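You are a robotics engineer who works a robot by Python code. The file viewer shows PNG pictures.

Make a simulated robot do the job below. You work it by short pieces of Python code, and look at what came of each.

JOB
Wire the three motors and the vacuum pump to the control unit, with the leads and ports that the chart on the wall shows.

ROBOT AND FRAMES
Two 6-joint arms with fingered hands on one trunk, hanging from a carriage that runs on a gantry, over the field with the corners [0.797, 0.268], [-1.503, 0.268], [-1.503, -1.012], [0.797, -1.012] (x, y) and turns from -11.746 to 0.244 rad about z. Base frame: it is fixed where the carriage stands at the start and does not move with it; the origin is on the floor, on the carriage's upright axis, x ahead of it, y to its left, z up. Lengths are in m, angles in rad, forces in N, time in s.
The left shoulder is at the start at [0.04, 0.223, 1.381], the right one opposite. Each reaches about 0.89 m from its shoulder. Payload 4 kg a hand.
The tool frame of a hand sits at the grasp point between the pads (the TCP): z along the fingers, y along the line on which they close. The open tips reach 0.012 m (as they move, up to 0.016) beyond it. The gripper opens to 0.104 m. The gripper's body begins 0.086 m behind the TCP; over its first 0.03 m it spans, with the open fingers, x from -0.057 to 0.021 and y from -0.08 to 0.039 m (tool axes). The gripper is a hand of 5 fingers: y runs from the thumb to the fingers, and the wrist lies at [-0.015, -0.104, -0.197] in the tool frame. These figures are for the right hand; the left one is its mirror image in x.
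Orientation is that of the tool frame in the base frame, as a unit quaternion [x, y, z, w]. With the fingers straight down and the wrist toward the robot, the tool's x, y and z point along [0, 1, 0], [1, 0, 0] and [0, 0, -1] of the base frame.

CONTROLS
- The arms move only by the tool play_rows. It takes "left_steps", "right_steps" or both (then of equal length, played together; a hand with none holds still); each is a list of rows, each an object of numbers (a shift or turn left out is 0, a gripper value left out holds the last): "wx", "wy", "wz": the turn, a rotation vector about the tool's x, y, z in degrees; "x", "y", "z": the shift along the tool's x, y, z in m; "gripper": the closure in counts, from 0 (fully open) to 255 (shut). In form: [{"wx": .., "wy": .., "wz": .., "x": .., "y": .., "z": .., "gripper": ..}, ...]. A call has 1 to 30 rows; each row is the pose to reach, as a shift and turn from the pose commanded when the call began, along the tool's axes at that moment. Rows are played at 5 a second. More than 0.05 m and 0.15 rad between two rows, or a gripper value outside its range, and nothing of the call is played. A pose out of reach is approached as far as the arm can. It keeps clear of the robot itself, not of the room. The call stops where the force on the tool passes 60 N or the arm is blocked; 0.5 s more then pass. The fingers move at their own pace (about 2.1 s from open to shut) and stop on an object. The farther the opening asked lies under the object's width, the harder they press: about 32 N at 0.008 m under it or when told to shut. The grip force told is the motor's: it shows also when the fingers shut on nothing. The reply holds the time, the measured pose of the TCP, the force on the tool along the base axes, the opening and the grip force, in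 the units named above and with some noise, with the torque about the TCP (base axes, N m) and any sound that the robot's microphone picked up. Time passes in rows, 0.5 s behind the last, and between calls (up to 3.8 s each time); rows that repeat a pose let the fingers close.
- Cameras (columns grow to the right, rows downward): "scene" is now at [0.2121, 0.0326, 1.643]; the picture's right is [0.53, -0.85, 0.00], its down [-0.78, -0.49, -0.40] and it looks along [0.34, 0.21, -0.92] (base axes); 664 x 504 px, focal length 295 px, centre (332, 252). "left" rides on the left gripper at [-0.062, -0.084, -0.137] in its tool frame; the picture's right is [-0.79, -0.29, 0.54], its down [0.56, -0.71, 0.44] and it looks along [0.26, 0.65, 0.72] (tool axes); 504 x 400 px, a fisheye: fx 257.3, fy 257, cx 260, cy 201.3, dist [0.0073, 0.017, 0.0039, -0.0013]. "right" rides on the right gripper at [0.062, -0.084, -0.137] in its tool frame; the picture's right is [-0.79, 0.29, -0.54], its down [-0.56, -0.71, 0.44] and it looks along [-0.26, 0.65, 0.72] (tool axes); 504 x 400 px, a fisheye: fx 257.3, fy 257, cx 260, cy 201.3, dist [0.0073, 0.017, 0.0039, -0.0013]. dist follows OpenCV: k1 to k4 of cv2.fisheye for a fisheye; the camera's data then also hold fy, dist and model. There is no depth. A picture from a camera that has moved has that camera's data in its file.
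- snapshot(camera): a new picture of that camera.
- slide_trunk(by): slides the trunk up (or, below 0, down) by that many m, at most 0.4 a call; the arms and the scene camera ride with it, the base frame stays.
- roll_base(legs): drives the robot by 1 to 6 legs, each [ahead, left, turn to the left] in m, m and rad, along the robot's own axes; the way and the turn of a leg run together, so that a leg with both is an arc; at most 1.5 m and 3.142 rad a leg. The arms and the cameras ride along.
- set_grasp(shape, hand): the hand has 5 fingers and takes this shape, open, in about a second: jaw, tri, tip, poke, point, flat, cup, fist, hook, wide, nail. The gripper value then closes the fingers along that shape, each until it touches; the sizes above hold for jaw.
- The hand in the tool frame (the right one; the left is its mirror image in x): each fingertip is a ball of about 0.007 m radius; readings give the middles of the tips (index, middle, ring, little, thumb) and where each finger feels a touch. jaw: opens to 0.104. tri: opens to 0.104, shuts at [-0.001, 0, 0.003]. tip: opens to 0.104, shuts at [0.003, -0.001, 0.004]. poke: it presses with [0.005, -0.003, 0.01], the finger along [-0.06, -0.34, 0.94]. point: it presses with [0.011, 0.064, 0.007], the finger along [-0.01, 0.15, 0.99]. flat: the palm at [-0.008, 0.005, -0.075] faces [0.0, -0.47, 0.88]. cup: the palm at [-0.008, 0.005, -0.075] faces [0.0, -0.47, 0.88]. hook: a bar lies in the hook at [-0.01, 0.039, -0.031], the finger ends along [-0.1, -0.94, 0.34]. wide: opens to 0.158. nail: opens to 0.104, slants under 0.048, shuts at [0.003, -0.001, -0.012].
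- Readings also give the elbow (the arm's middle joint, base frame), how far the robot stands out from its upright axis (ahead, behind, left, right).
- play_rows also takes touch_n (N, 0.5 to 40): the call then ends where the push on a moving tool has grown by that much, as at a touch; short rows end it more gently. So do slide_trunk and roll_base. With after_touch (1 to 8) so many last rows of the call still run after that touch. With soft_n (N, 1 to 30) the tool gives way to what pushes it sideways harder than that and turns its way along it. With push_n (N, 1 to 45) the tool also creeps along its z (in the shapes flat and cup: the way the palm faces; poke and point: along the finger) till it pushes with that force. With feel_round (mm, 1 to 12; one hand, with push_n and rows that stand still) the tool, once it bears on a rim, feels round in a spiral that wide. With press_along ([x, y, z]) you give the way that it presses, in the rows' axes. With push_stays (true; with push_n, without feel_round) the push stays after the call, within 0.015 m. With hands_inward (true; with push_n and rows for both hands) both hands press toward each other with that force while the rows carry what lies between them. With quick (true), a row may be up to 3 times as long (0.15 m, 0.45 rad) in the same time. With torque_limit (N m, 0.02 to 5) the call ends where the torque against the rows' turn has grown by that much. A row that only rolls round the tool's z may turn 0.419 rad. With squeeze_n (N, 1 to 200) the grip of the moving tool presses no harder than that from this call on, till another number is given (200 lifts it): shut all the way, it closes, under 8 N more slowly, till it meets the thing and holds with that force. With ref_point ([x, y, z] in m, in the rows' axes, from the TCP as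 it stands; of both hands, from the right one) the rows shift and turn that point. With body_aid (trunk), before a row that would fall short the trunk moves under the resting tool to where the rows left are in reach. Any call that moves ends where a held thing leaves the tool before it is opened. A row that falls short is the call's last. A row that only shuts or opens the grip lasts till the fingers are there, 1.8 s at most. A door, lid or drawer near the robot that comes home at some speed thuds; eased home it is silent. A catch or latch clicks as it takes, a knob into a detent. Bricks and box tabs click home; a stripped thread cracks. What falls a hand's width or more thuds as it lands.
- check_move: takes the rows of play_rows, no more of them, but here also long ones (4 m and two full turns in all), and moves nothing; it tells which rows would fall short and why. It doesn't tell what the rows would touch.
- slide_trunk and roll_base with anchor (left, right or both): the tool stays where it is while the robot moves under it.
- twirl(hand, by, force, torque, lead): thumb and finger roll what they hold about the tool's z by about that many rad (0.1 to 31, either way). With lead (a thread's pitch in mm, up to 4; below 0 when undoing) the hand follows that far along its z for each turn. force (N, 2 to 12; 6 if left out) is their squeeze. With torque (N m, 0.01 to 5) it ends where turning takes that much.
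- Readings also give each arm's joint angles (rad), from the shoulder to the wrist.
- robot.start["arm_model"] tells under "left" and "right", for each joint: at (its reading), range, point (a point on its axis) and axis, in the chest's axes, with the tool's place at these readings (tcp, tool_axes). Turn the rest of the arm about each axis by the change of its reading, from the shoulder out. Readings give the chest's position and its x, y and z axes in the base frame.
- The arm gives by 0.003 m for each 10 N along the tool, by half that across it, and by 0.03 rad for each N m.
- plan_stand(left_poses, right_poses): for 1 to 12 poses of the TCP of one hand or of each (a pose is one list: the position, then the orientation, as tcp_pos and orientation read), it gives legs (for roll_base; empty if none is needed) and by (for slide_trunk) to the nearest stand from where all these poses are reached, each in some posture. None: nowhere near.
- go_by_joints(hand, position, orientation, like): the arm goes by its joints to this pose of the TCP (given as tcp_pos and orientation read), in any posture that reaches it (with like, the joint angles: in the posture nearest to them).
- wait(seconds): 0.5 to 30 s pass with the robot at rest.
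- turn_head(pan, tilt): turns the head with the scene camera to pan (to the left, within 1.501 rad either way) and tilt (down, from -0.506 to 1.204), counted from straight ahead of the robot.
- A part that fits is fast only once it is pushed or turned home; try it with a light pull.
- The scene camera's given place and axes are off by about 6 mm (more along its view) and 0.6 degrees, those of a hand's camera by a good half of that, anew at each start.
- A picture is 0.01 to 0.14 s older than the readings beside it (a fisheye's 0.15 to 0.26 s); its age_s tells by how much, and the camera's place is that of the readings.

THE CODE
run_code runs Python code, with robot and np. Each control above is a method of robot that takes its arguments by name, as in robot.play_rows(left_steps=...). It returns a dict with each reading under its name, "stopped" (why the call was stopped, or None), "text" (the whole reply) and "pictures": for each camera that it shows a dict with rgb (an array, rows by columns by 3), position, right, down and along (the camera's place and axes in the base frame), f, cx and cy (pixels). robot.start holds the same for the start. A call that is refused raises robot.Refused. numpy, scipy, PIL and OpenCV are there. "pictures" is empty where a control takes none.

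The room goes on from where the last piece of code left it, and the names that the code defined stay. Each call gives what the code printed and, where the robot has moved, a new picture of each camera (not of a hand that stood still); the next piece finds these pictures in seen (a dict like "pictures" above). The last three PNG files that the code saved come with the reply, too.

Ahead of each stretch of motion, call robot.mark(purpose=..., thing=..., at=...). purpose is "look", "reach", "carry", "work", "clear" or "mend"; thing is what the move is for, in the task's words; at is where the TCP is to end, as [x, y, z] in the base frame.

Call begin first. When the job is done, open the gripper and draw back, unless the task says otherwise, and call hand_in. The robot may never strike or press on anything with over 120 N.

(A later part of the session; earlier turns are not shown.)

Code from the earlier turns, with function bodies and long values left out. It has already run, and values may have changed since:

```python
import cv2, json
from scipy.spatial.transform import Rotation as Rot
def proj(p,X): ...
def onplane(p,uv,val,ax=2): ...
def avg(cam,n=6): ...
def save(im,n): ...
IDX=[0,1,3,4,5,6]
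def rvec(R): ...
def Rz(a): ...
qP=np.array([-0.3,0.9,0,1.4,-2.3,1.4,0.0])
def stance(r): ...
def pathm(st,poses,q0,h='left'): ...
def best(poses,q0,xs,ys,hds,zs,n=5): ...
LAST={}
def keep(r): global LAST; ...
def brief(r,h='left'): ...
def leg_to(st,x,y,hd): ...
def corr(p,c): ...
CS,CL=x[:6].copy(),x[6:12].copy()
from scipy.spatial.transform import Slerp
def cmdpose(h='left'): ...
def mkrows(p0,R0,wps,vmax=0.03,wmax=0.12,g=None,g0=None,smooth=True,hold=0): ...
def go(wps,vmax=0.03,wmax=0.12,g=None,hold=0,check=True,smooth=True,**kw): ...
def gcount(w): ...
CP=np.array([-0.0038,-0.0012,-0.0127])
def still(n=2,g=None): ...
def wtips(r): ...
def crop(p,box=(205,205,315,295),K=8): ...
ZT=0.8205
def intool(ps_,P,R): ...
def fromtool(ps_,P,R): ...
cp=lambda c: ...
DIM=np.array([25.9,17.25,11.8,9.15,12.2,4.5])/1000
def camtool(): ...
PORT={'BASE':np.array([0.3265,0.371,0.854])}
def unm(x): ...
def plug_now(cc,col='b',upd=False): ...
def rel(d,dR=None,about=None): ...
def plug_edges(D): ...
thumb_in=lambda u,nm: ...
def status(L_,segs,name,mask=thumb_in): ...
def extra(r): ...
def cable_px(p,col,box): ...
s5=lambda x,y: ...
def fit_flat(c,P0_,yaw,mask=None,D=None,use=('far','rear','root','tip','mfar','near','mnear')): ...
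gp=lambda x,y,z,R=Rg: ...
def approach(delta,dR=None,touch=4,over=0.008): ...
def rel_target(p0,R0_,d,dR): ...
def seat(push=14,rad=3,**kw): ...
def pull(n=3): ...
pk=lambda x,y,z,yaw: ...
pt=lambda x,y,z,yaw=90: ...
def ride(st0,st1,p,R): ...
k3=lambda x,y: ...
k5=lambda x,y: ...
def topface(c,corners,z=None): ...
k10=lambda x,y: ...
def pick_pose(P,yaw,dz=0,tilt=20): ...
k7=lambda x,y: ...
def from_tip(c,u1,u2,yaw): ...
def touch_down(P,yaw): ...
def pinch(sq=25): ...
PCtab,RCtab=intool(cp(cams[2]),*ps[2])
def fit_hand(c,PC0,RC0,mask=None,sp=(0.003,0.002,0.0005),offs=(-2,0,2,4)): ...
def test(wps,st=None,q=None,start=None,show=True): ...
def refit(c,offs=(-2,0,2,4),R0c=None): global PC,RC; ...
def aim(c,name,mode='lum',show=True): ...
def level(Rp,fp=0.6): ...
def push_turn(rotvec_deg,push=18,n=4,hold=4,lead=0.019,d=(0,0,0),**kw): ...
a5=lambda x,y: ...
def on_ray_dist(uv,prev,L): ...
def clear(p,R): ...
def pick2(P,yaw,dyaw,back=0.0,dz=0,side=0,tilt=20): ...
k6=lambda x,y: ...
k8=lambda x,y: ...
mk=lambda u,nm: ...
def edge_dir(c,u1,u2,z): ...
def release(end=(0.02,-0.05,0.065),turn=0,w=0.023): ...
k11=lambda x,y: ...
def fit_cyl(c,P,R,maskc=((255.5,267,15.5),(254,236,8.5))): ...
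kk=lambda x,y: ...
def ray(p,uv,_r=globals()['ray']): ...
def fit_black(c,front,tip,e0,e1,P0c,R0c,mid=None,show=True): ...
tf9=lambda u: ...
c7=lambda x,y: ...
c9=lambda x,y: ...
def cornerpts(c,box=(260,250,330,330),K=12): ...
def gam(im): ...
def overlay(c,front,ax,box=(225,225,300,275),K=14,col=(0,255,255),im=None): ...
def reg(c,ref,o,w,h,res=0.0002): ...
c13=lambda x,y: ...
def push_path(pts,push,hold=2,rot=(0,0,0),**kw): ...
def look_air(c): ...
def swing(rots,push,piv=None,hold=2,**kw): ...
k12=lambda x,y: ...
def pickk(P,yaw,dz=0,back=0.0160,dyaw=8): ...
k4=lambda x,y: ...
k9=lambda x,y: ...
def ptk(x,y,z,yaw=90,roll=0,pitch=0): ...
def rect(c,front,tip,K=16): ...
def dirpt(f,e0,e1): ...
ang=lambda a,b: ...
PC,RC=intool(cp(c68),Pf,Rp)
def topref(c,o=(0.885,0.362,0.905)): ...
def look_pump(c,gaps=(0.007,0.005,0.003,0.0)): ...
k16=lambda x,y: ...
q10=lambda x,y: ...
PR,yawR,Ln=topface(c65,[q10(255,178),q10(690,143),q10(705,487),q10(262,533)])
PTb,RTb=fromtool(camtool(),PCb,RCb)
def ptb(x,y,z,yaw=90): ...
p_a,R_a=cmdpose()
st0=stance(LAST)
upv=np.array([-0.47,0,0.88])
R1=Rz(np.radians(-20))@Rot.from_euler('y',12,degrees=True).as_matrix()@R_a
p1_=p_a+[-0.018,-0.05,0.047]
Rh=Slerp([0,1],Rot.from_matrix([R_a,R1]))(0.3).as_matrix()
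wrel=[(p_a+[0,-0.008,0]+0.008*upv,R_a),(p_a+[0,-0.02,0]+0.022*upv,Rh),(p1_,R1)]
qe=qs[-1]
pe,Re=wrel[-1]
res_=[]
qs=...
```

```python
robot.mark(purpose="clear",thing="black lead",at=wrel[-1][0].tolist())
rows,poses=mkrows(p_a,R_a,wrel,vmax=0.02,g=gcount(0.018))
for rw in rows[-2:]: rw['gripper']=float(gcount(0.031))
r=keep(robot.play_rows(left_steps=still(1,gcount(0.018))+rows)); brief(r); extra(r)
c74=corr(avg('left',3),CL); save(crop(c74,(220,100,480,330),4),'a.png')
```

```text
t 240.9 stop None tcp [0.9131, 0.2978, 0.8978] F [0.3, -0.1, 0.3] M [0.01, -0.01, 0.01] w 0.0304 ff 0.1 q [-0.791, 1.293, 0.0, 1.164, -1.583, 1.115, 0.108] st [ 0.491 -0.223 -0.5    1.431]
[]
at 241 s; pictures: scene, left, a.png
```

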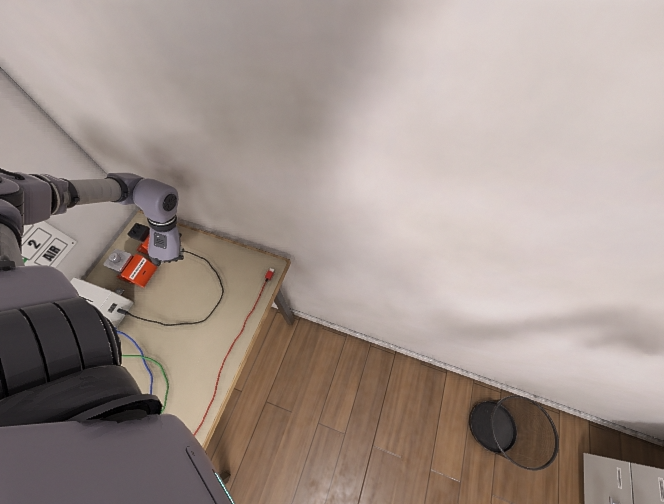

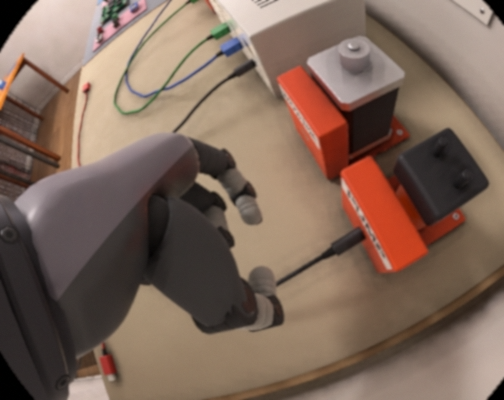

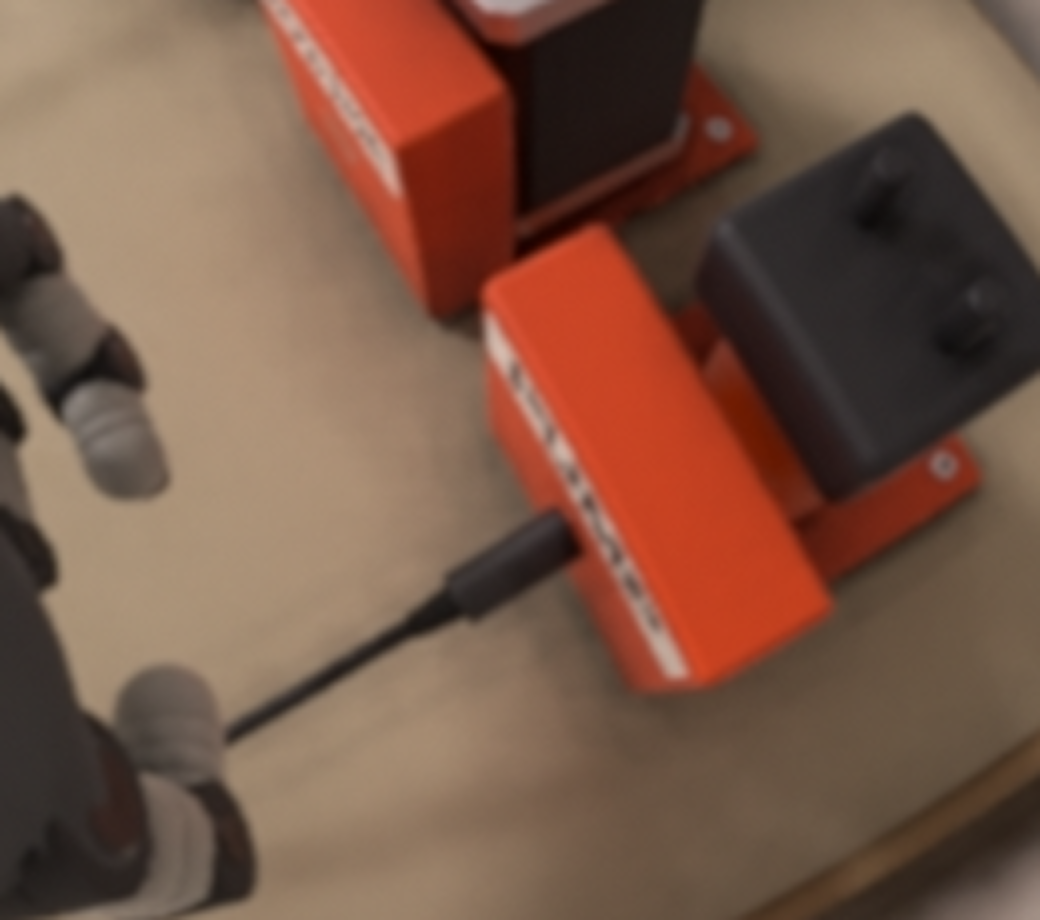

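```python
robot.mark(purpose="reach",thing="red lead's plug",at=pick2(PR,yawR,4,0,0)[0].tolist())
r=keep(robot.roll_base(legs=[leg_to(stance(LAST),0.45,-0.565,-0.5)])); brief(r); extra(r)
if r['stopped'] is None:
    r=go([pick2(PR,yawR,4,0,0.092)],g=gcount(0.031))
    r=keep(robot.slide_trunk(by=-0.07)); brief(r); extra(r); wtips(r)
    c75=corr(avg('left',4),CL)
    im=crop(c75,(205,215,335,320),9).copy(); Rr_=Rz(np.radians(yawR))
    for a in ((0,1),(0,-1),(-1,1),(-1,-1)):
        X=PR+Rr_@[a[0]*DIM[0],a[1]*DIM[1]/2,DIM[2]/2]; cv2.drawMarker(im,tuple(np.round((proj(c75,X)-[205,215]+.5)*9-.5).astype(int).tolist()),(0,255,255),cv2.MARKER_CROSS,14,1)
    save(im,'a.png')
```

```text
t 243.4 stop None tcp [0.876, -0.0458, 0.8984] F [0.1, 0.2, 0.4] M [0.01, 0.01, 0.0] w 0.0302 ff 0.1 q [-0.791, 1.293, 0.0, 1.164, -1.585, 1.114, 0.11] st [ 0.45  -0.564 -0.501  1.431]
[]
t 246.5 stop None tcp [0.954, 0.019, 0.9069] F [0.4, 0.0, -0.3] M [-0.01, -0.01, 0.02] w 0.0302 ff 0.0 q [-0.817, 1.342, 0.0, 1.255, -2.405, 0.838, -0.51] st [ 0.45  -0.565 -0.501  1.431]
t 247.9 stop None tcp [0.9533, 0.0192, 0.8371] F [-0.1, 0.4, 0.5] M [0.02, 0.0, 0.01] w 0.0302 ff 0.0 q [-0.819, 1.344, 0.0, 1.255, -2.403, 0.838, -0.506] st [ 0.451 -0.565 -0.501  1.36 ]
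[]
idx [-0.0076, 0.0224, -0.0113] thumb [-0.0002, -0.0233, -0.0129] world [0.9518 0.0425 0.849 ] [ 0.9538 -0.0037  0.8506] touch None
at 248 s; pictures: scene, right, left, a.png
```

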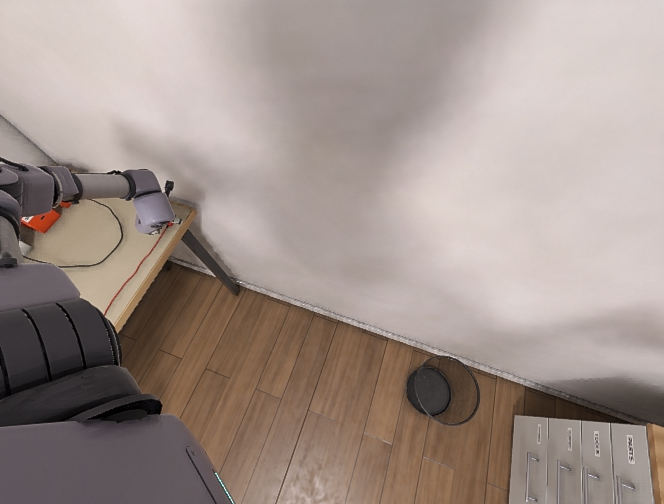

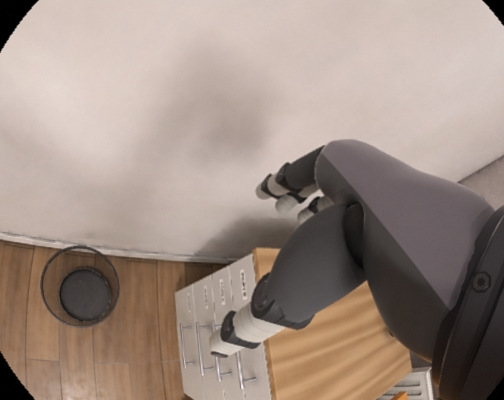

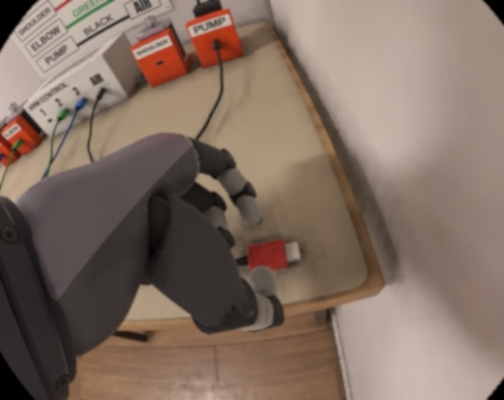

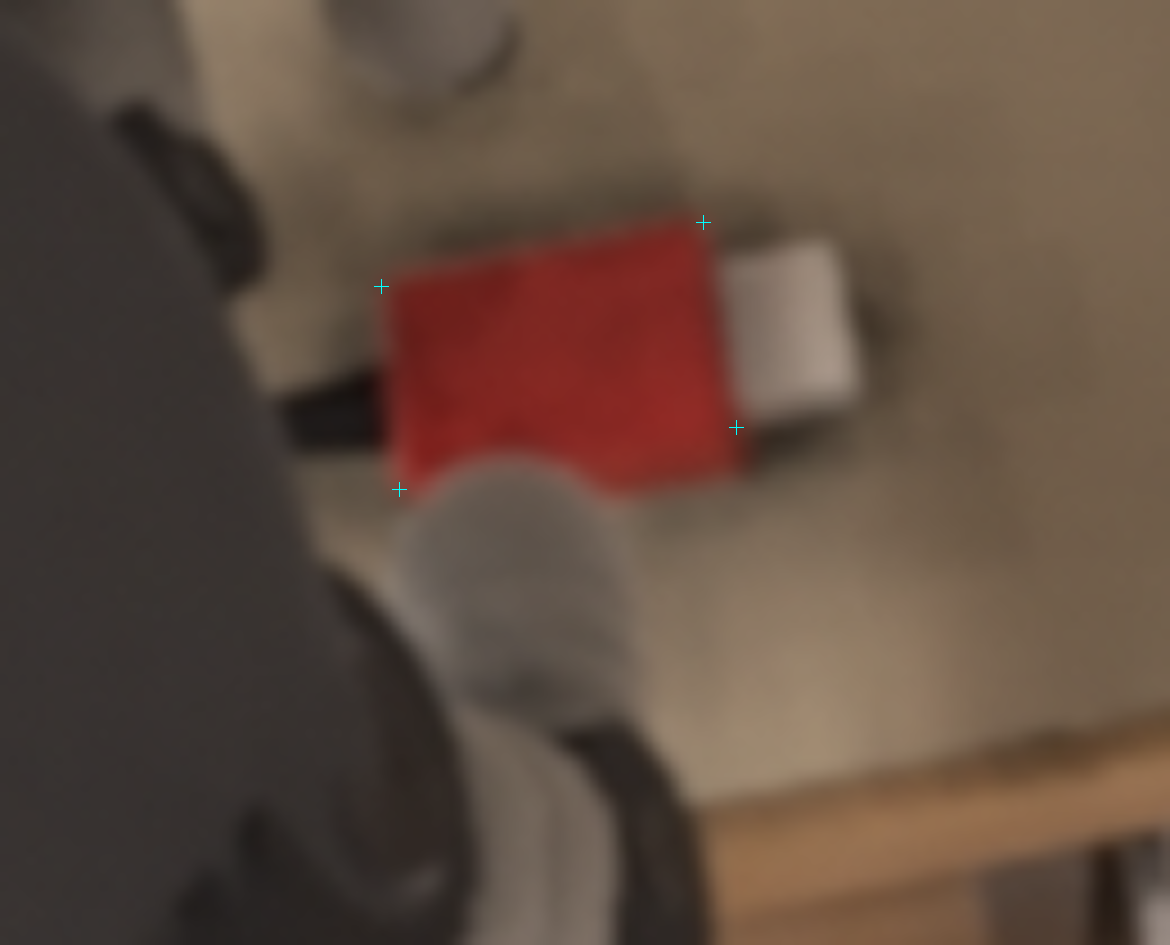

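```python
PR=PR+[0.0001,0.0004,0]
r=go([pick2(PR,yawR,4,0,0.008),pick2(PR,yawR,4,0,-0.005)],vmax=0.004,smooth=False,touch_n=2.5); wtips(r)
c76=corr(avg('left',3),CL); save(crop(c76,(205,205,335,310),9),'a.png')
```

```text
t 249.9 stop stopped in row 7 (left hand): the force on the tool changed by as much as was asked; the commanded pose now lies on the row's line, as far along as the tool got tcp [0.9562, 0.0203, 0.8144] F [-0.3, 0.5, 1.7] M [0.03, -0.01, 0.04] w 0.0307 ff 0.1 q [-0.667, 1.213, 0.0, 1.185, -2.506, 0.883, -0.621] st [ 0.452 -0.565 -0.501  1.36 ]
idx [-0.0076, 0.0224, -0.0113] thumb [-0.0002, -0.0233, -0.0129] world [0.9547 0.0435 0.8265] [ 0.9568 -0.0027  0.8277] touch [[-0.0036, 0.0181, -0.0053], None, None, None, [0.0043, -0.0171, -0.0062]]
at 250 s; pictures: scene, left, a.png
```

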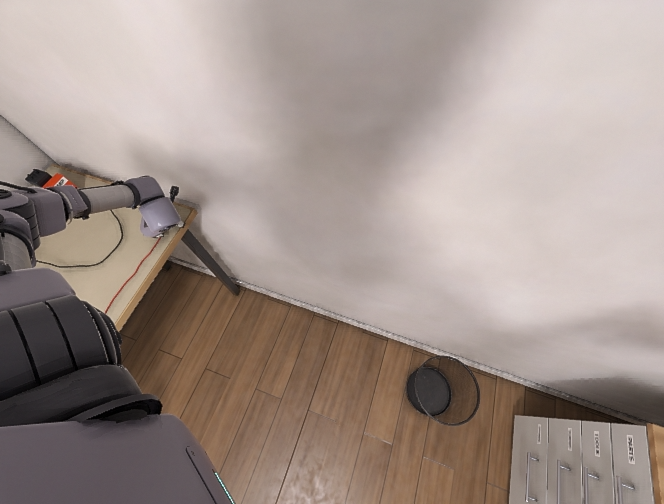

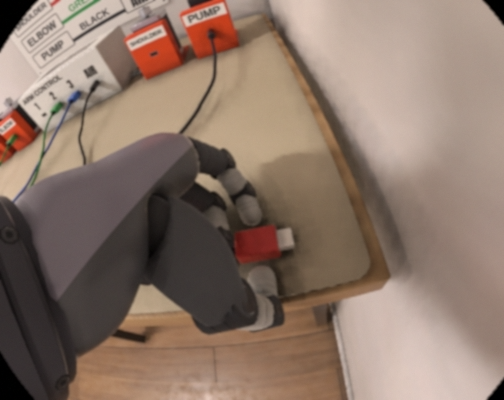

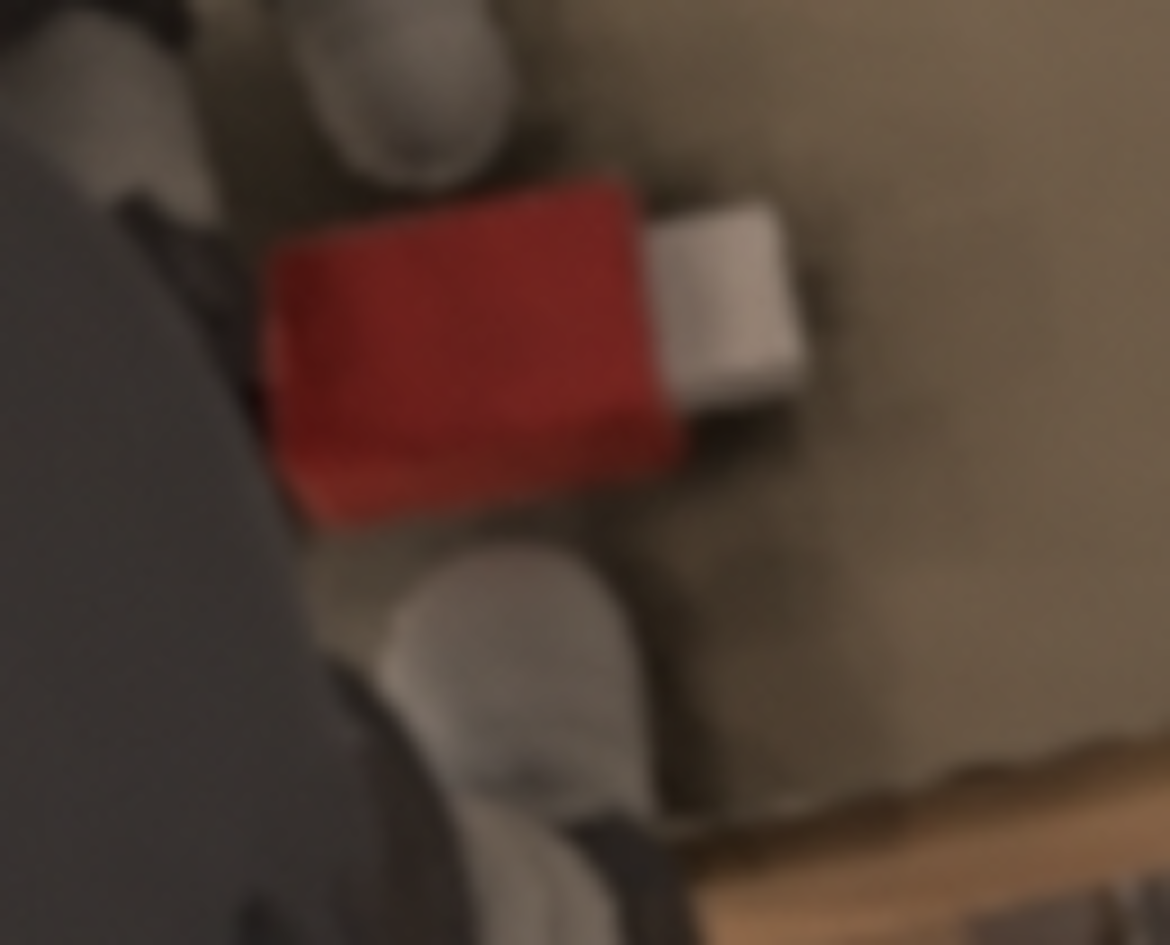

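```python
k9b=lambda x,y:np.array([(x+.5)/9-.5+205,(y+.5)/9-.5+205])
P2,y2,L2=topface(c76,[k9b(272,248),k9b(632,175),k9b(668,408),k9b(290,470)]); print(P2,y2,L2)
Pc2,Rc2=intool(cp(c76),P2,Rz(np.radians(y2))); Pt2,Rt2=fromtool(camtool(),Pc2,Rc2); print('now',Pt2,Rt2[:,0],'pinch rel',(Rt2.T@(CP-Pt2)*1000).round(1))
Pt3,Rt3=fromtool(camtool(),PCtab,RCtab); print('ref',Pt3,Rt3[:,0],(Rt3.T@(CP-Pt3)*1000).round(1)); print('lifted ref',(RTb.T@(CP-PTb)*1000).round(1))
```

```text
[0.9687 0.019  0.8264] -1.6299629949524503 0.02549651304122888
now [-0.0162 -0.0035 -0.0084] [-0.9124 -0.2321  0.3374] pinch rel [-13.3  -0.8  -0.2]
ref [-0.0139 -0.0045 -0.0075] [-0.9174 -0.2068  0.34  ] [-11.7   1.    1.4]
lifted ref [-11.5   1.5   2. ]
at 250 s; pictures: none, as the robot has not moved
```

```python
r=pinch(25)
p_,R_=cmdpose(); st0=stance(LAST)
pre=ptb(0.8265,0.3687-0.045-DIM[3],0.8605); fin=ptb(0.8265,0.3687,0.8594)
res_=[]
for Y1,hx,hy in ((35,0.88,0.01),(45,0.87,0.01),(55,0.85,0.005),(45,0.85,0.015),(60,0.83,0.0)):
    mid_=ptb(hx,hy,0.895,Y1); m1,qs=test([(p_+[0,0,0.02],R_),mid_],show=False)
    for x,y in ((0.46,-0.26),(0.47,-0.27),(0.48,-0.275),(0.49,-0.285)):
        d=np.array([x-st0[0],y-st0[1],0]); m2,qs2=test([pre,fin],st=(x,y,-0.5,1.36),q=qs[-1],start=(mid_[0]+d,mid_[1]),show=False)
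        res_.append((round(float(min(m1,m2)),2),round(float(m1),2),round(float(m2),2),Y1,hx,hy,x,y,(mid_[0]+d).round(3).tolist(),[(float(a),b) for a,b in clear(mid_[0]+d,mid_[1])[:1]]))
for a in sorted(res_,key=lambda a:-a[0])[:14]: print(a)
c77=corr(avg('left',4),CL); save(crop(c77,(205,205,335,310),9),'a.png')
```

```text
t 251.2 stop None tcp [0.9553, 0.0189, 0.8142] F [0.0, -0.5, 0.4] M [-0.01, 0.03, -0.01] w 0.0154 ff 3.7 q [-0.661, 1.21, 0.0, 1.182, -2.508, 0.881, -0.625] st [ 0.452 -0.565 -0.501  1.36 ]
t 252.1 stop None tcp [0.9555, 0.0188, 0.8145] F [-0.2, -1.8, 4.3] M [-0.01, -0.05, -0.02] w 0.013 ff 23.3 q [-0.663, 1.21, 0.0, 1.182, -2.508, 0.883, -0.625] st [ 0.452 -0.565 -0.501  1.36 ]
idx [-0.007, 0.0105, -0.0117] thumb [-0.0002, -0.016, -0.0144] world [0.9558 0.0303 0.8273] [0.9541 0.0029 0.8289] touch [[-0.002, 0.0062, -0.008], None, None, None, [-0.0019, -0.0116, -0.0085]]
(-1.0, -1.0, -1.0, 35, 0.88, 0.01, 0.46, -0.26, [0.878, 0.312, 0.884], [(17.0, ('idx', 'sh'))])
(-1.0, -1.0, -1.0, 35, 0.88, 0.01, 0.47, -0.27, [0.888, 0.302, 0.884], [(26.6, ('idx', 'sh'))])
(-1.0, -1.0, -1.0, 35, 0.88, 0.01, 0.48, -0.275, [0.898, 0.297, 0.884], [(31.4, ('idx', 'sh'))])
(-1.0, -1.0, -1.0, 35, 0.88, 0.01, 0.49, -0.285, [0.908, 0.287, 0.884], [(31.1, ('cam', 'wall'))])
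(-1.0, -1.0, -1.0, 45, 0.87, 0.01, 0.46, -0.26, [0.869, 0.31, 0.884], [(24.4, ('idx', 'sh'))])
(-1.0, -1.0, -1.0, 45, 0.87, 0.01, 0.47, -0.27, [0.879, 0.3, 0.884], [(34.3, ('idx', 'sh'))])
(-1.0, -1.0, -1.0, 45, 0.87, 0.01, 0.48, -0.275, [0.889, 0.295, 0.884], [(39.3, ('idx', 'sh'))])
(-1.0, -1.0, -1.0, 45, 0.87, 0.01, 0.49, -0.285, [0.899, 0.285, 0.884], [(32.0, ('cam', 'wall'))])
(-1.0, -1.0, -1.0, 55, 0.85, 0.005, 0.46, -0.26, [0.85, 0.303, 0.884], [(37.1, ('idx', 'sh'))])
(-1.0, -1.0, -1.0, 55, 0.85, 0.005, 0.47, -0.27, [0.86, 0.293, 0.884], [(47.1, ('idx', 'sh'))])
(-1.0, -1.0, -1.0, 55, 0.85, 0.005, 0.48, -0.275, [0.87, 0.288, 0.884], [(45.9, ('wrist', 'wall'))])
(-1.0, -1.0, -1.0, 55, 0.85, 0.005, 0.49, -0.285, [0.88, 0.278, 0.884], [(35.9, ('wrist', 'wall'))])
(-1.0, -1.0, -1.0, 45, 0.85, 0.015, 0.46, -0.26, [0.849, 0.315, 0.884], [(19.5, ('idx', 'sh'))])
(-1.0, -1.0, -1.0, 45, 0.85, 0.015, 0.47, -0.27, [0.859, 0.305, 0.884], [(29.4, ('idx', 'sh'))])
at 252 s; pictures: scene, left, a.png
```

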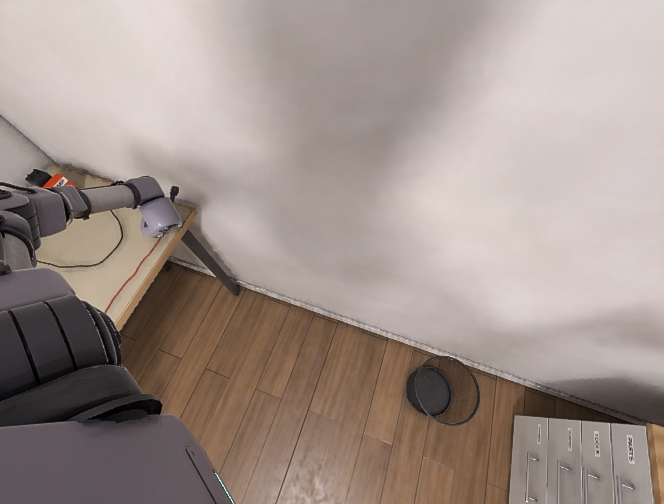

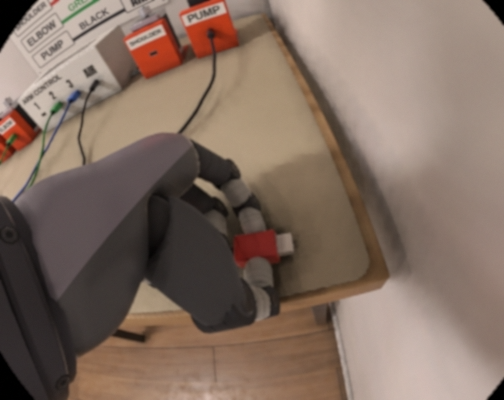

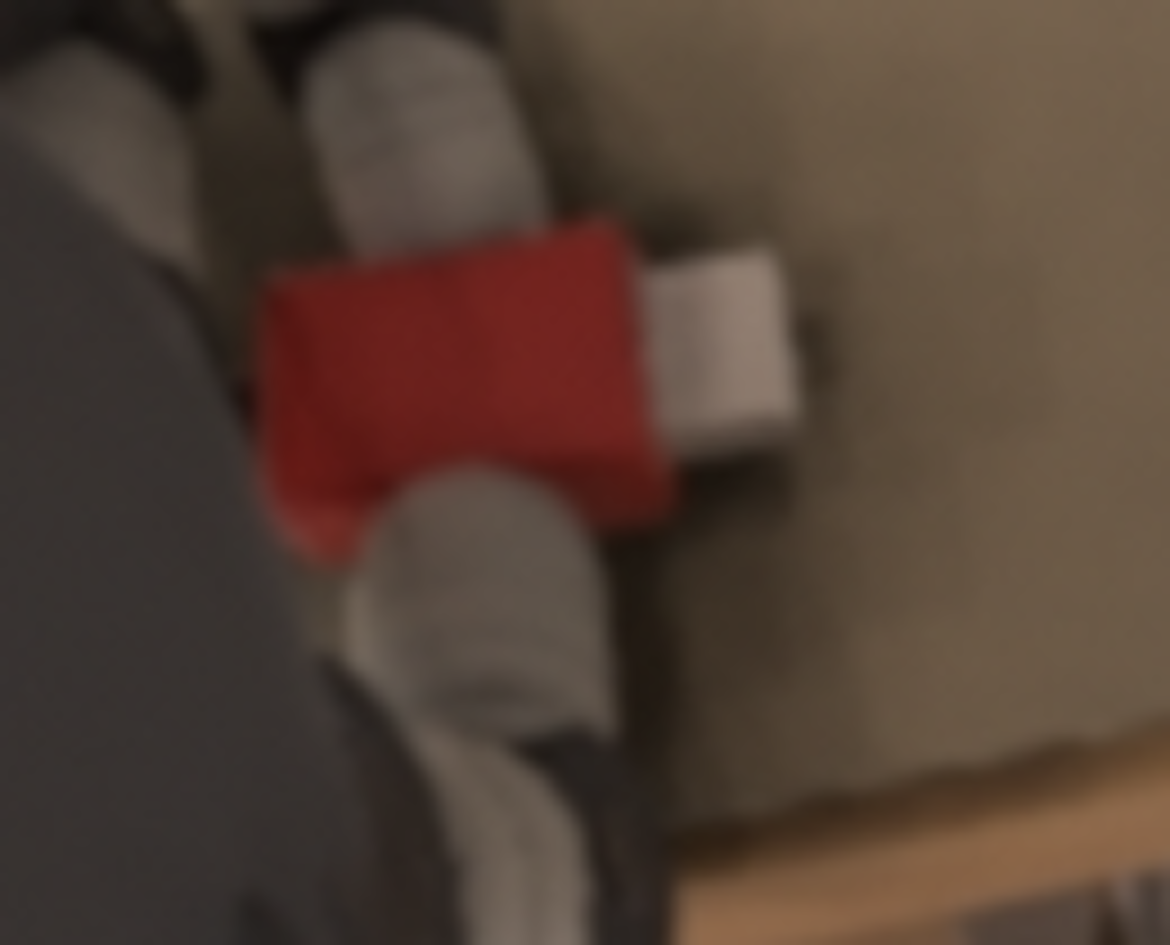

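```python
q0=np.array(LAST['left_joint angles']); res_=[]
for up_ in (0,0.03,0.05,0.07):
  zt=1.36+up_
  for Y1,hx,hy in ((0,0.93,0.0),(20,0.90,0.0),(20,0.87,0.0),(35,0.87,0.0),(35,0.84,-0.01),(50,0.84,-0.01),(50,0.81,-0.02),(65,0.81,-0.02),(35,0.87,0.02),(50,0.84,0.02)):
   for hz in (0.872,0.885):
    mid_=ptb(hx,hy,hz,Y1); s1=(st0[0],st0[1],-0.5,zt)
    m1,qs=test([(p_+[0,0,max(up_,0.02)],R_),mid_],st=s1,q=q0,start=(p_+[0,0,up_],R_),show=False)
    if m1<0.1: continue
    for x in (0.46,0.48,0.5,0.52):
      for y in (-0.29,-0.27,-0.25,-0.23):
        d=np.array([x-st0[0],y-st0[1],0]); cl=clear(mid_[0]+d,mid_[1])[0]
        if cl[0]<22: continue
        m2,qs2=test([pre,fin],st=(x,y,-0.5,zt),q=qs[-1],start=(mid_[0]+d,mid_[1]),show=False)
        res_.append((round(float(min(m1,m2)),2),round(float(m1),2),round(float(m2),2),up_,Y1,hx,hy,hz,x,y,(mid_[0]+d).round(3).tolist(),float(cl[0]),cl[1]))
for a in sorted(res_,key=lambda a:-a[0])[:20]: print(a)
```

```text
(0.36, 0.36, 0.37, 0.03, 50, 0.84, -0.01, 0.872, 0.48, -0.25, [0.859, 0.299, 0.861], 37.0, ('idx', 'sh'))
(0.36, 0.36, 0.42, 0.03, 50, 0.84, -0.01, 0.872, 0.5, -0.25, [0.879, 0.299, 0.861], 37.0, ('idx', 'sh'))
(0.36, 0.36, 0.39, 0.03, 50, 0.84, -0.01, 0.872, 0.52, -0.27, [0.899, 0.279, 0.861], 27.2, ('wrist', 'wall'))
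(0.36, 0.36, 0.38, 0.03, 50, 0.84, -0.01, 0.872, 0.52, -0.25, [0.899, 0.299, 0.861], 27.2, ('wrist', 'wall'))
(0.36, 0.36, 0.39, 0.03, 65, 0.81, -0.02, 0.872, 0.46, -0.23, [0.811, 0.307, 0.861], 42.2, ('idx', 'sh'))
(0.36, 0.36, 0.37, 0.03, 65, 0.81, -0.02, 0.872, 0.48, -0.25, [0.831, 0.287, 0.861], 59.5, ('idx', 'sh'))
(0.36, 0.36, 0.44, 0.03, 65, 0.81, -0.02, 0.872, 0.48, -0.23, [0.831, 0.307, 0.861], 39.5, ('idx', 'sh'))
(0.36, 0.36, 0.42, 0.03, 65, 0.81, -0.02, 0.872, 0.5, -0.25, [0.851, 0.287, 0.861], 44.4, ('wrist', 'wall'))
(0.36, 0.36, 0.42, 0.03, 65, 0.81, -0.02, 0.872, 0.5, -0.23, [0.851, 0.307, 0.861], 39.5, ('idx', 'sh'))
(0.36, 0.36, 0.38, 0.03, 65, 0.81, -0.02, 0.872, 0.52, -0.27, [0.871, 0.267, 0.861], 24.4, ('wrist', 'wall'))
(0.36, 0.36, 0.38, 0.03, 65, 0.81, -0.02, 0.872, 0.52, -0.25, [0.871, 0.287, 0.861], 24.4, ('wrist', 'wall'))
(0.36, 0.36, 0.38, 0.03, 65, 0.81, -0.02, 0.872, 0.52, -0.23, [0.871, 0.307, 0.861], 24.4, ('wrist', 'wall'))
(0.36, 0.36, 0.37, 0.03, 50, 0.84, 0.02, 0.872, 0.52, -0.27, [0.899, 0.309, 0.861], 27.0, ('idx', 'sh'))
(0.36, 0.36, 0.36, 0.05, 50, 0.84, -0.01, 0.872, 0.5, -0.25, [0.879, 0.299, 0.861], 37.0, ('idx', 'sh'))
(0.36, 0.36, 0.43, 0.05, 50, 0.84, -0.01, 0.872, 0.52, -0.25, [0.899, 0.299, 0.861], 27.2, ('wrist', 'wall'))
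(0.36, 0.36, 0.36, 0.05, 50, 0.84, -0.01, 0.885, 0.5, -0.25, [0.879, 0.299, 0.874], 37.5, ('idx', 'sh'))
(0.36, 0.36, 0.43, 0.05, 50, 0.84, -0.01, 0.885, 0.52, -0.25, [0.899, 0.299, 0.874], 27.2, ('wrist', 'wall'))
(0.36, 0.36, 0.38, 0.05, 50, 0.81, -0.02, 0.872, 0.48, -0.23, [0.829, 0.309, 0.861], 27.8, ('idx', 'sh'))
(0.36, 0.36, 0.36, 0.05, 50, 0.81, -0.02, 0.872, 0.5, -0.25, [0.849, 0.289, 0.861], 47.0, ('idx', 'sh'))
(0.36, 0.36, 0.41, 0.05, 50, 0.81, -0.02, 0.872, 0.5, -0.23, [0.849, 0.309, 0.861], 27.0, ('idx', 'sh'))
at 252 s; pictures: none, as the robot has not moved
```

```python
robot.mark(purpose="carry",thing="red lead to the shoulder motor",at=pre[0].tolist())
r=keep(robot.slide_trunk(by=0.05)); brief(r); extra(r)
r=go([ptb(0.84,-0.007,0.888,50)],g=255); wtips(r)
if r['stopped'] is None and r['left_width']>0.008:
    r=keep(robot.roll_base(legs=[leg_to(stance(LAST),0.50,-0.25,-0.5)])); brief(r); extra(r)
    if r['stopped'] is None:
        r=go([pre],vmax=0.02,hold=1); wtips(r)
        c78=corr(avg('left',6),CL)
        uv=proj(c78,PORT['SHOULDER']); print(uv)
        im=crop(c78,(220,150,420,310),7).copy(); cv2.drawMarker(im,tuple(np.round((uv-[220,150]+.5)*7-.5).astype(int).tolist()),(0,255,255),cv2.MARKER_CROSS,14,1); save(im,'a.png')
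```

```text
t 253.3 stop None tcp [0.9553, 0.0199, 0.863] F [-0.7, 0.5, -0.6] M [0.03, -0.01, 0.06] w 0.0119 ff 10.9 q [-0.658, 1.204, 0.0, 1.18, -2.513, 0.883, -0.627] st [ 0.451 -0.564 -0.501  1.41 ]
[]
t 255.8 stop None tcp [0.8314, -0.0137, 0.8783] F [-0.1, -0.4, 0.5] M [-0.02, -0.02, 0.0] w 0.0118 ff 11.2 q [-0.735, 1.21, 0.0, 1.34, -2.211, 1.377, 0.044] st [ 0.451 -0.564 -0.501  1.41 ]
idx [-0.007, 0.0105, -0.0117] thumb [-0.0003, -0.0168, -0.013] world [ 0.8235 -0.0065  0.8918] [ 0.8439 -0.0259  0.8905] touch [[-0.0036, 0.0078, -0.0088], None, None, None, [-0.0034, -0.0118, -0.0103]]
t 258.2 stop None tcp [0.8796, 0.3025, 0.8771] F [1.0, 0.1, 0.1] M [-0.02, 0.0, 0.01] w 0.0118 ff 11.3 q [-0.735, 1.21, 0.0, 1.339, -2.211, 1.375, 0.04] st [ 0.499 -0.249 -0.5    1.411]
[]
t 260.1 stop None tcp [0.8218, 0.3042, 0.8487] F [-1.2, 0.1, -0.1] M [0.04, -0.02, 0.0] w 0.0118 ff 10.9 q [-0.572, 1.059, 0.0, 0.984, -1.946, 1.503, 0.216] st [ 0.499 -0.249 -0.5    1.411]
idx [-0.007, 0.0105, -0.0117] thumb [-0.0003, -0.0168, -0.013] world [0.8111 0.3047 0.8622] [0.8392 0.3028 0.8608] touch [[-0.0037, 0.0067, -0.0083], None, None, None, [-0.0035, -0.0121, -0.0108]]
[358.6627 229.821 ]
at 260 s; pictures: scene, right, left, a.png
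```

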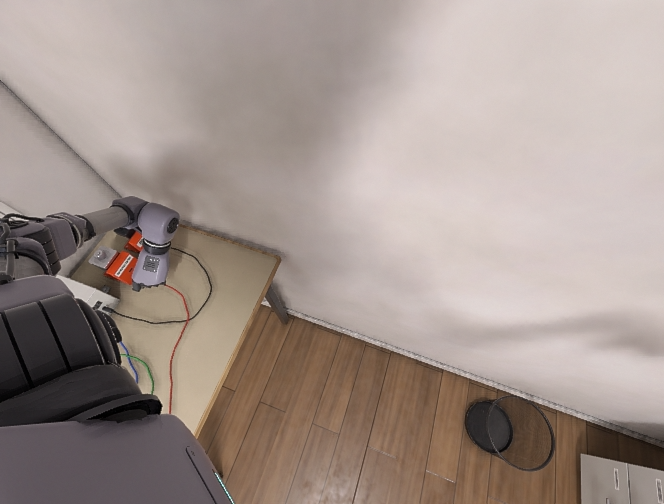

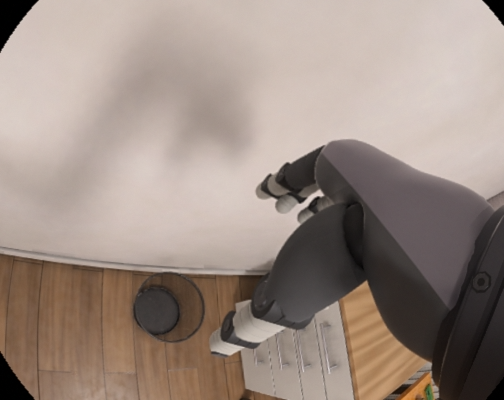

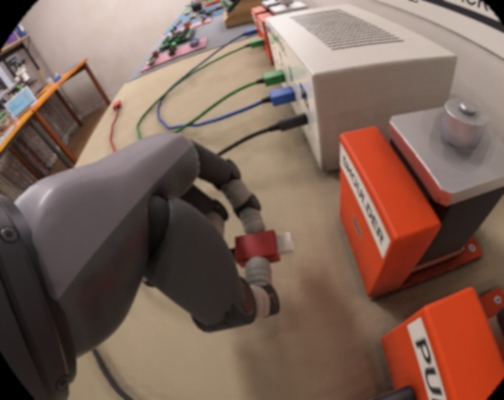

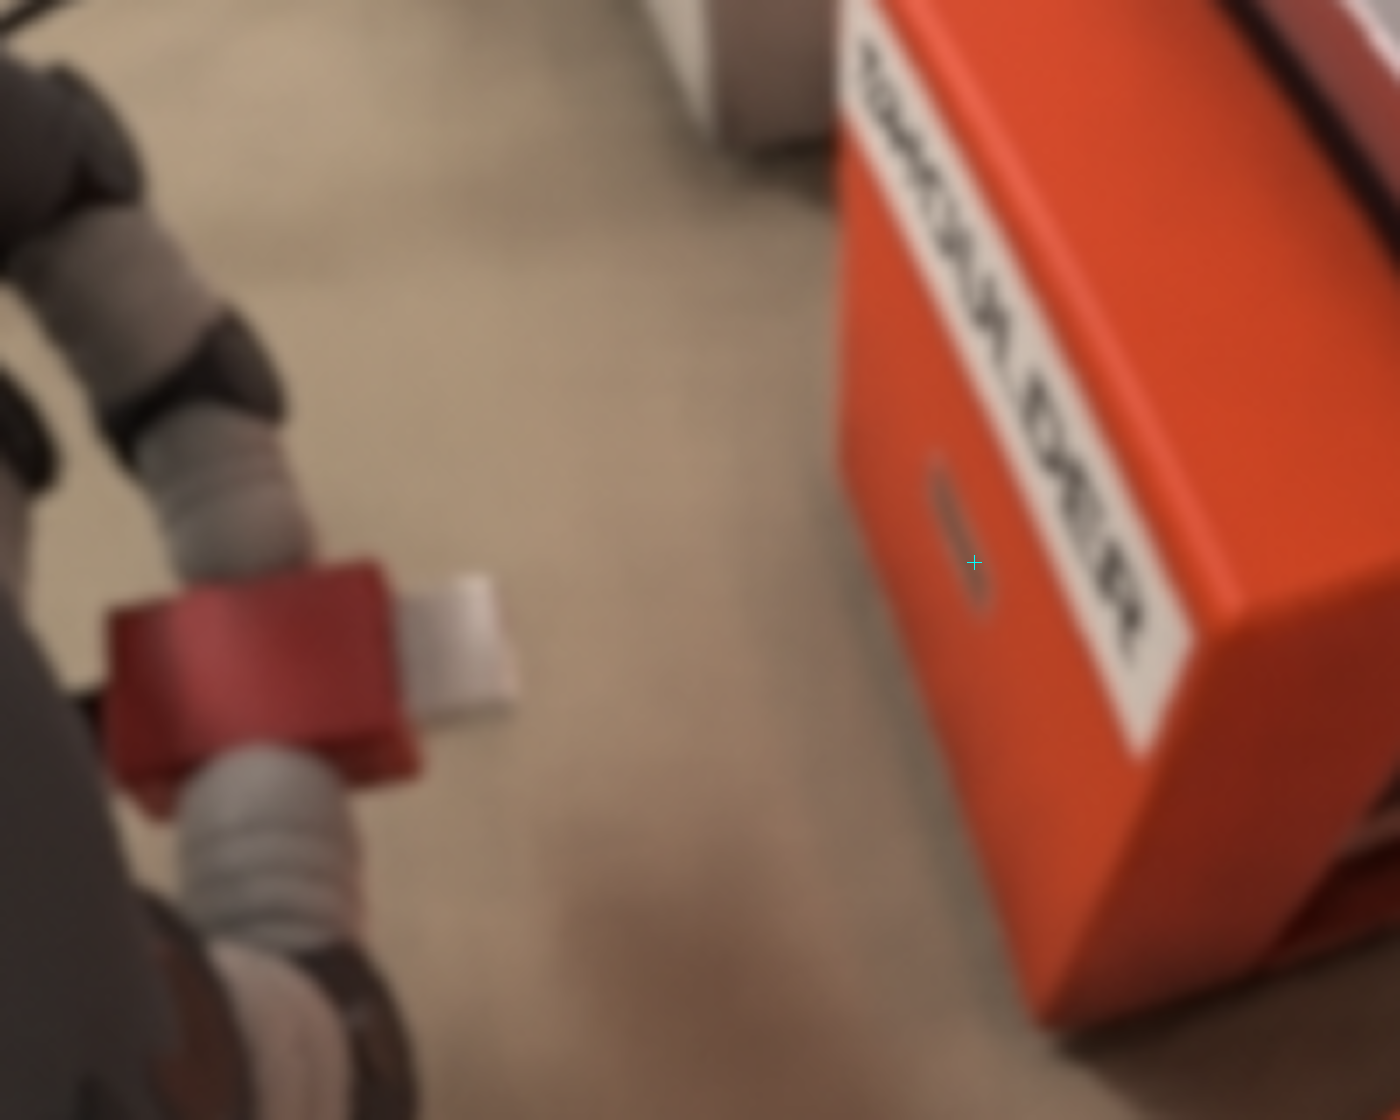

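```python
o=refit(c78)
PORT['SHOULDER']=onplane(c78,c7(960,535),0.8587)
port,tip,Rp,pz=aim(c78,'SHOULDER','sat')
Pp,Rp=fromtool(cp(c78),PC,RC)
im=crop(c78,(225,220,305,275),14).copy(); tf=lambda X:tuple(np.round((proj(c78,X)-[225,220]+.5)*14-.5).astype(int).tolist())
for (x0,x1,w,h) in ((-DIM[0],0,DIM[1],DIM[2]),(0,DIM[3],DIM[4],DIM[5])):
    V={(a,b,c_):Pp+Rp@[(x0,x1)[a],(b-.5)*w,(c_-.5)*h] for a in (0,1) for b in (0,1) for c_ in (0,1)}
    for k1 in V:
        for k2 in V:
            if k1<k2 and sum(x!=y for x,y in zip(k1,k2))==1: cv2.line(im,tf(V[k1]),tf(V[k2]),(0,255,255),1)
save(im,'b.png')
```

```text
fit: off 2 [-1.67  0.52 -0.02  0.96 -2.59 -2.42] sd 0.66 P [0.8252 0.3168 0.8609] ypr [87.4 -2.4  1.2]
port px [356.7 226. ] [356.6 226.7] port [0.8257 0.3681 0.8587] tip [0.8256 0.326  0.8613] ypr [87.4 -2.4  1.2] pinch z 0.8615 0.8619
at 260 s; pictures: a.png, b.png
```

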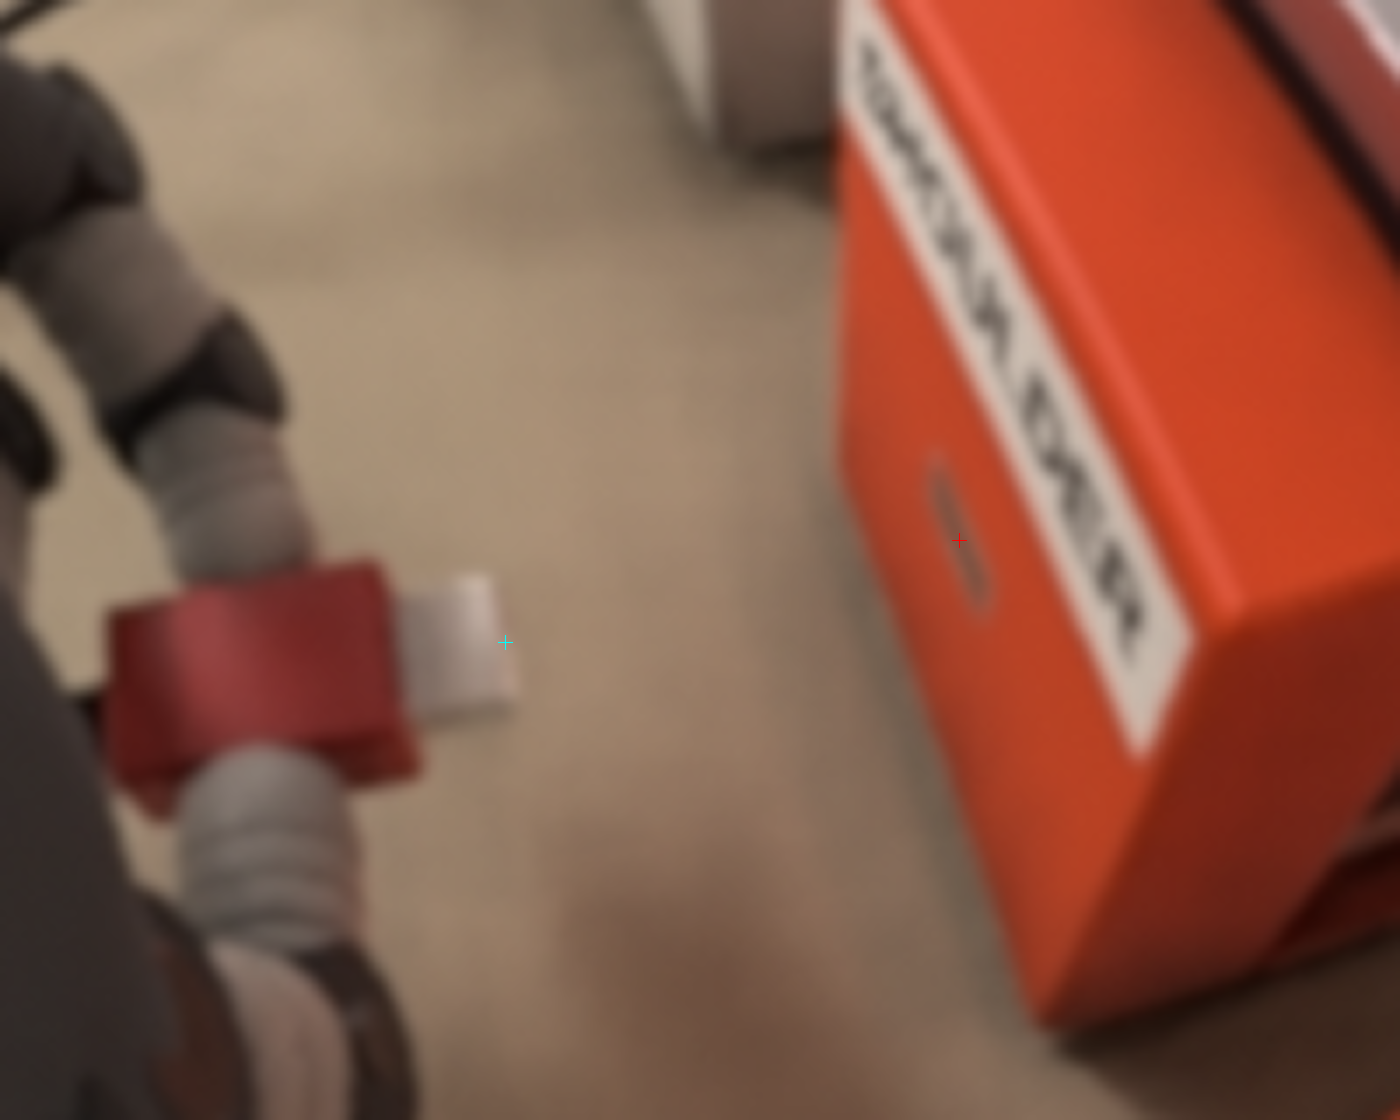

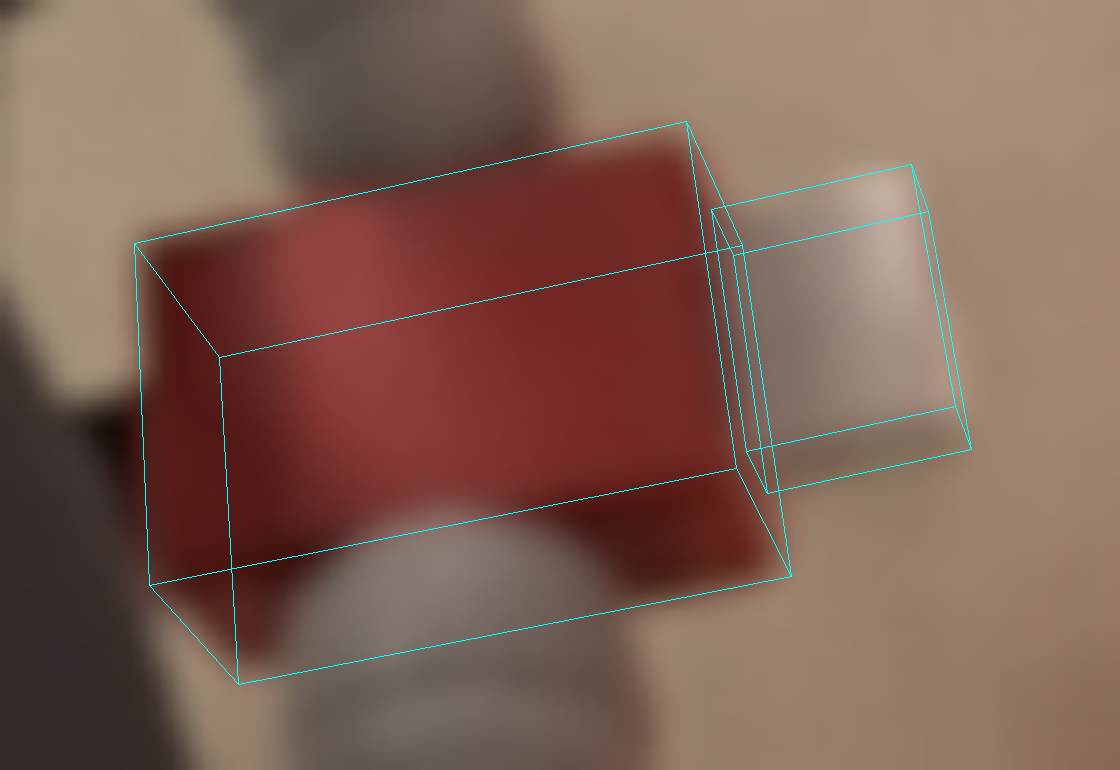

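```python
dR=Rot.from_euler('ZYX',[90.3,0.3,0],degrees=True).as_matrix()@Rp.T
delta=np.array([port[0]+0.0002,port[1],0.8593])-tip; print(delta,np.degrees(rvec(dR)))
robot.mark(purpose="work",thing="red lead into the shoulder motor",at=(cmdpose()[0]+delta+[0,DIM[3],0]).tolist())
r=approach(delta,dR,touch=4,over=0.009); wtips(r)
c79=corr(avg('left',6),CL); save(crop(c79,(220,190,330,310),9),'a.png')
a,s1=reg(c79,c78,np.array([0.785,0.36,0.907]),0.085,0.04); print('bracket top shift',a,s1)
scr3=onplane(c78,np.array([471.,251]),ZT+0.004); print(scr3,reg(c79,c78,scr3-[0.015,0.015,0],0.03,0.03))
```

```text
[ 0.0003  0.0421 -0.002 ] [-2.6772 -1.1722  2.8345]
t 263.9 stop stopped in row 17 (left hand): the force on the tool changed by as much as was asked; the commanded pose now lies on the row's line, as far along as the tool got tcp [0.8243, 0.3475, 0.8488] F [0.2, -2.1, -0.4] M [0.03, -0.02, -0.02] w 0.0115 ff 21.5 q [-0.525, 1.061, 0.0, 0.763, -1.885, 1.463, 0.023] st [ 0.499 -0.249 -0.5    1.411]
["stopped in row 17 (left hand): the force on the tool changed by as much as was asked; the commanded pose now lies on the row's line, as far along as the tool got"]
past expected mouth (mm) [1.  1.8 1.2]
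idx [-0.007, 0.0105, -0.0117] thumb [0.0004, -0.0163, -0.0129] world [0.8133 0.348  0.8621] [0.8411 0.3468 0.861 ] touch [[-0.0029, 0.0071, -0.0083], None, None, None, [-0.0037, -0.0116, -0.009]]
bracket top shift [ 0.4 -1.2] 0.67
[0.857  0.4599 0.8245] (array([ 0.2, -2.6]), 0.81)
at 264 s; pictures: scene, left, a.png
```

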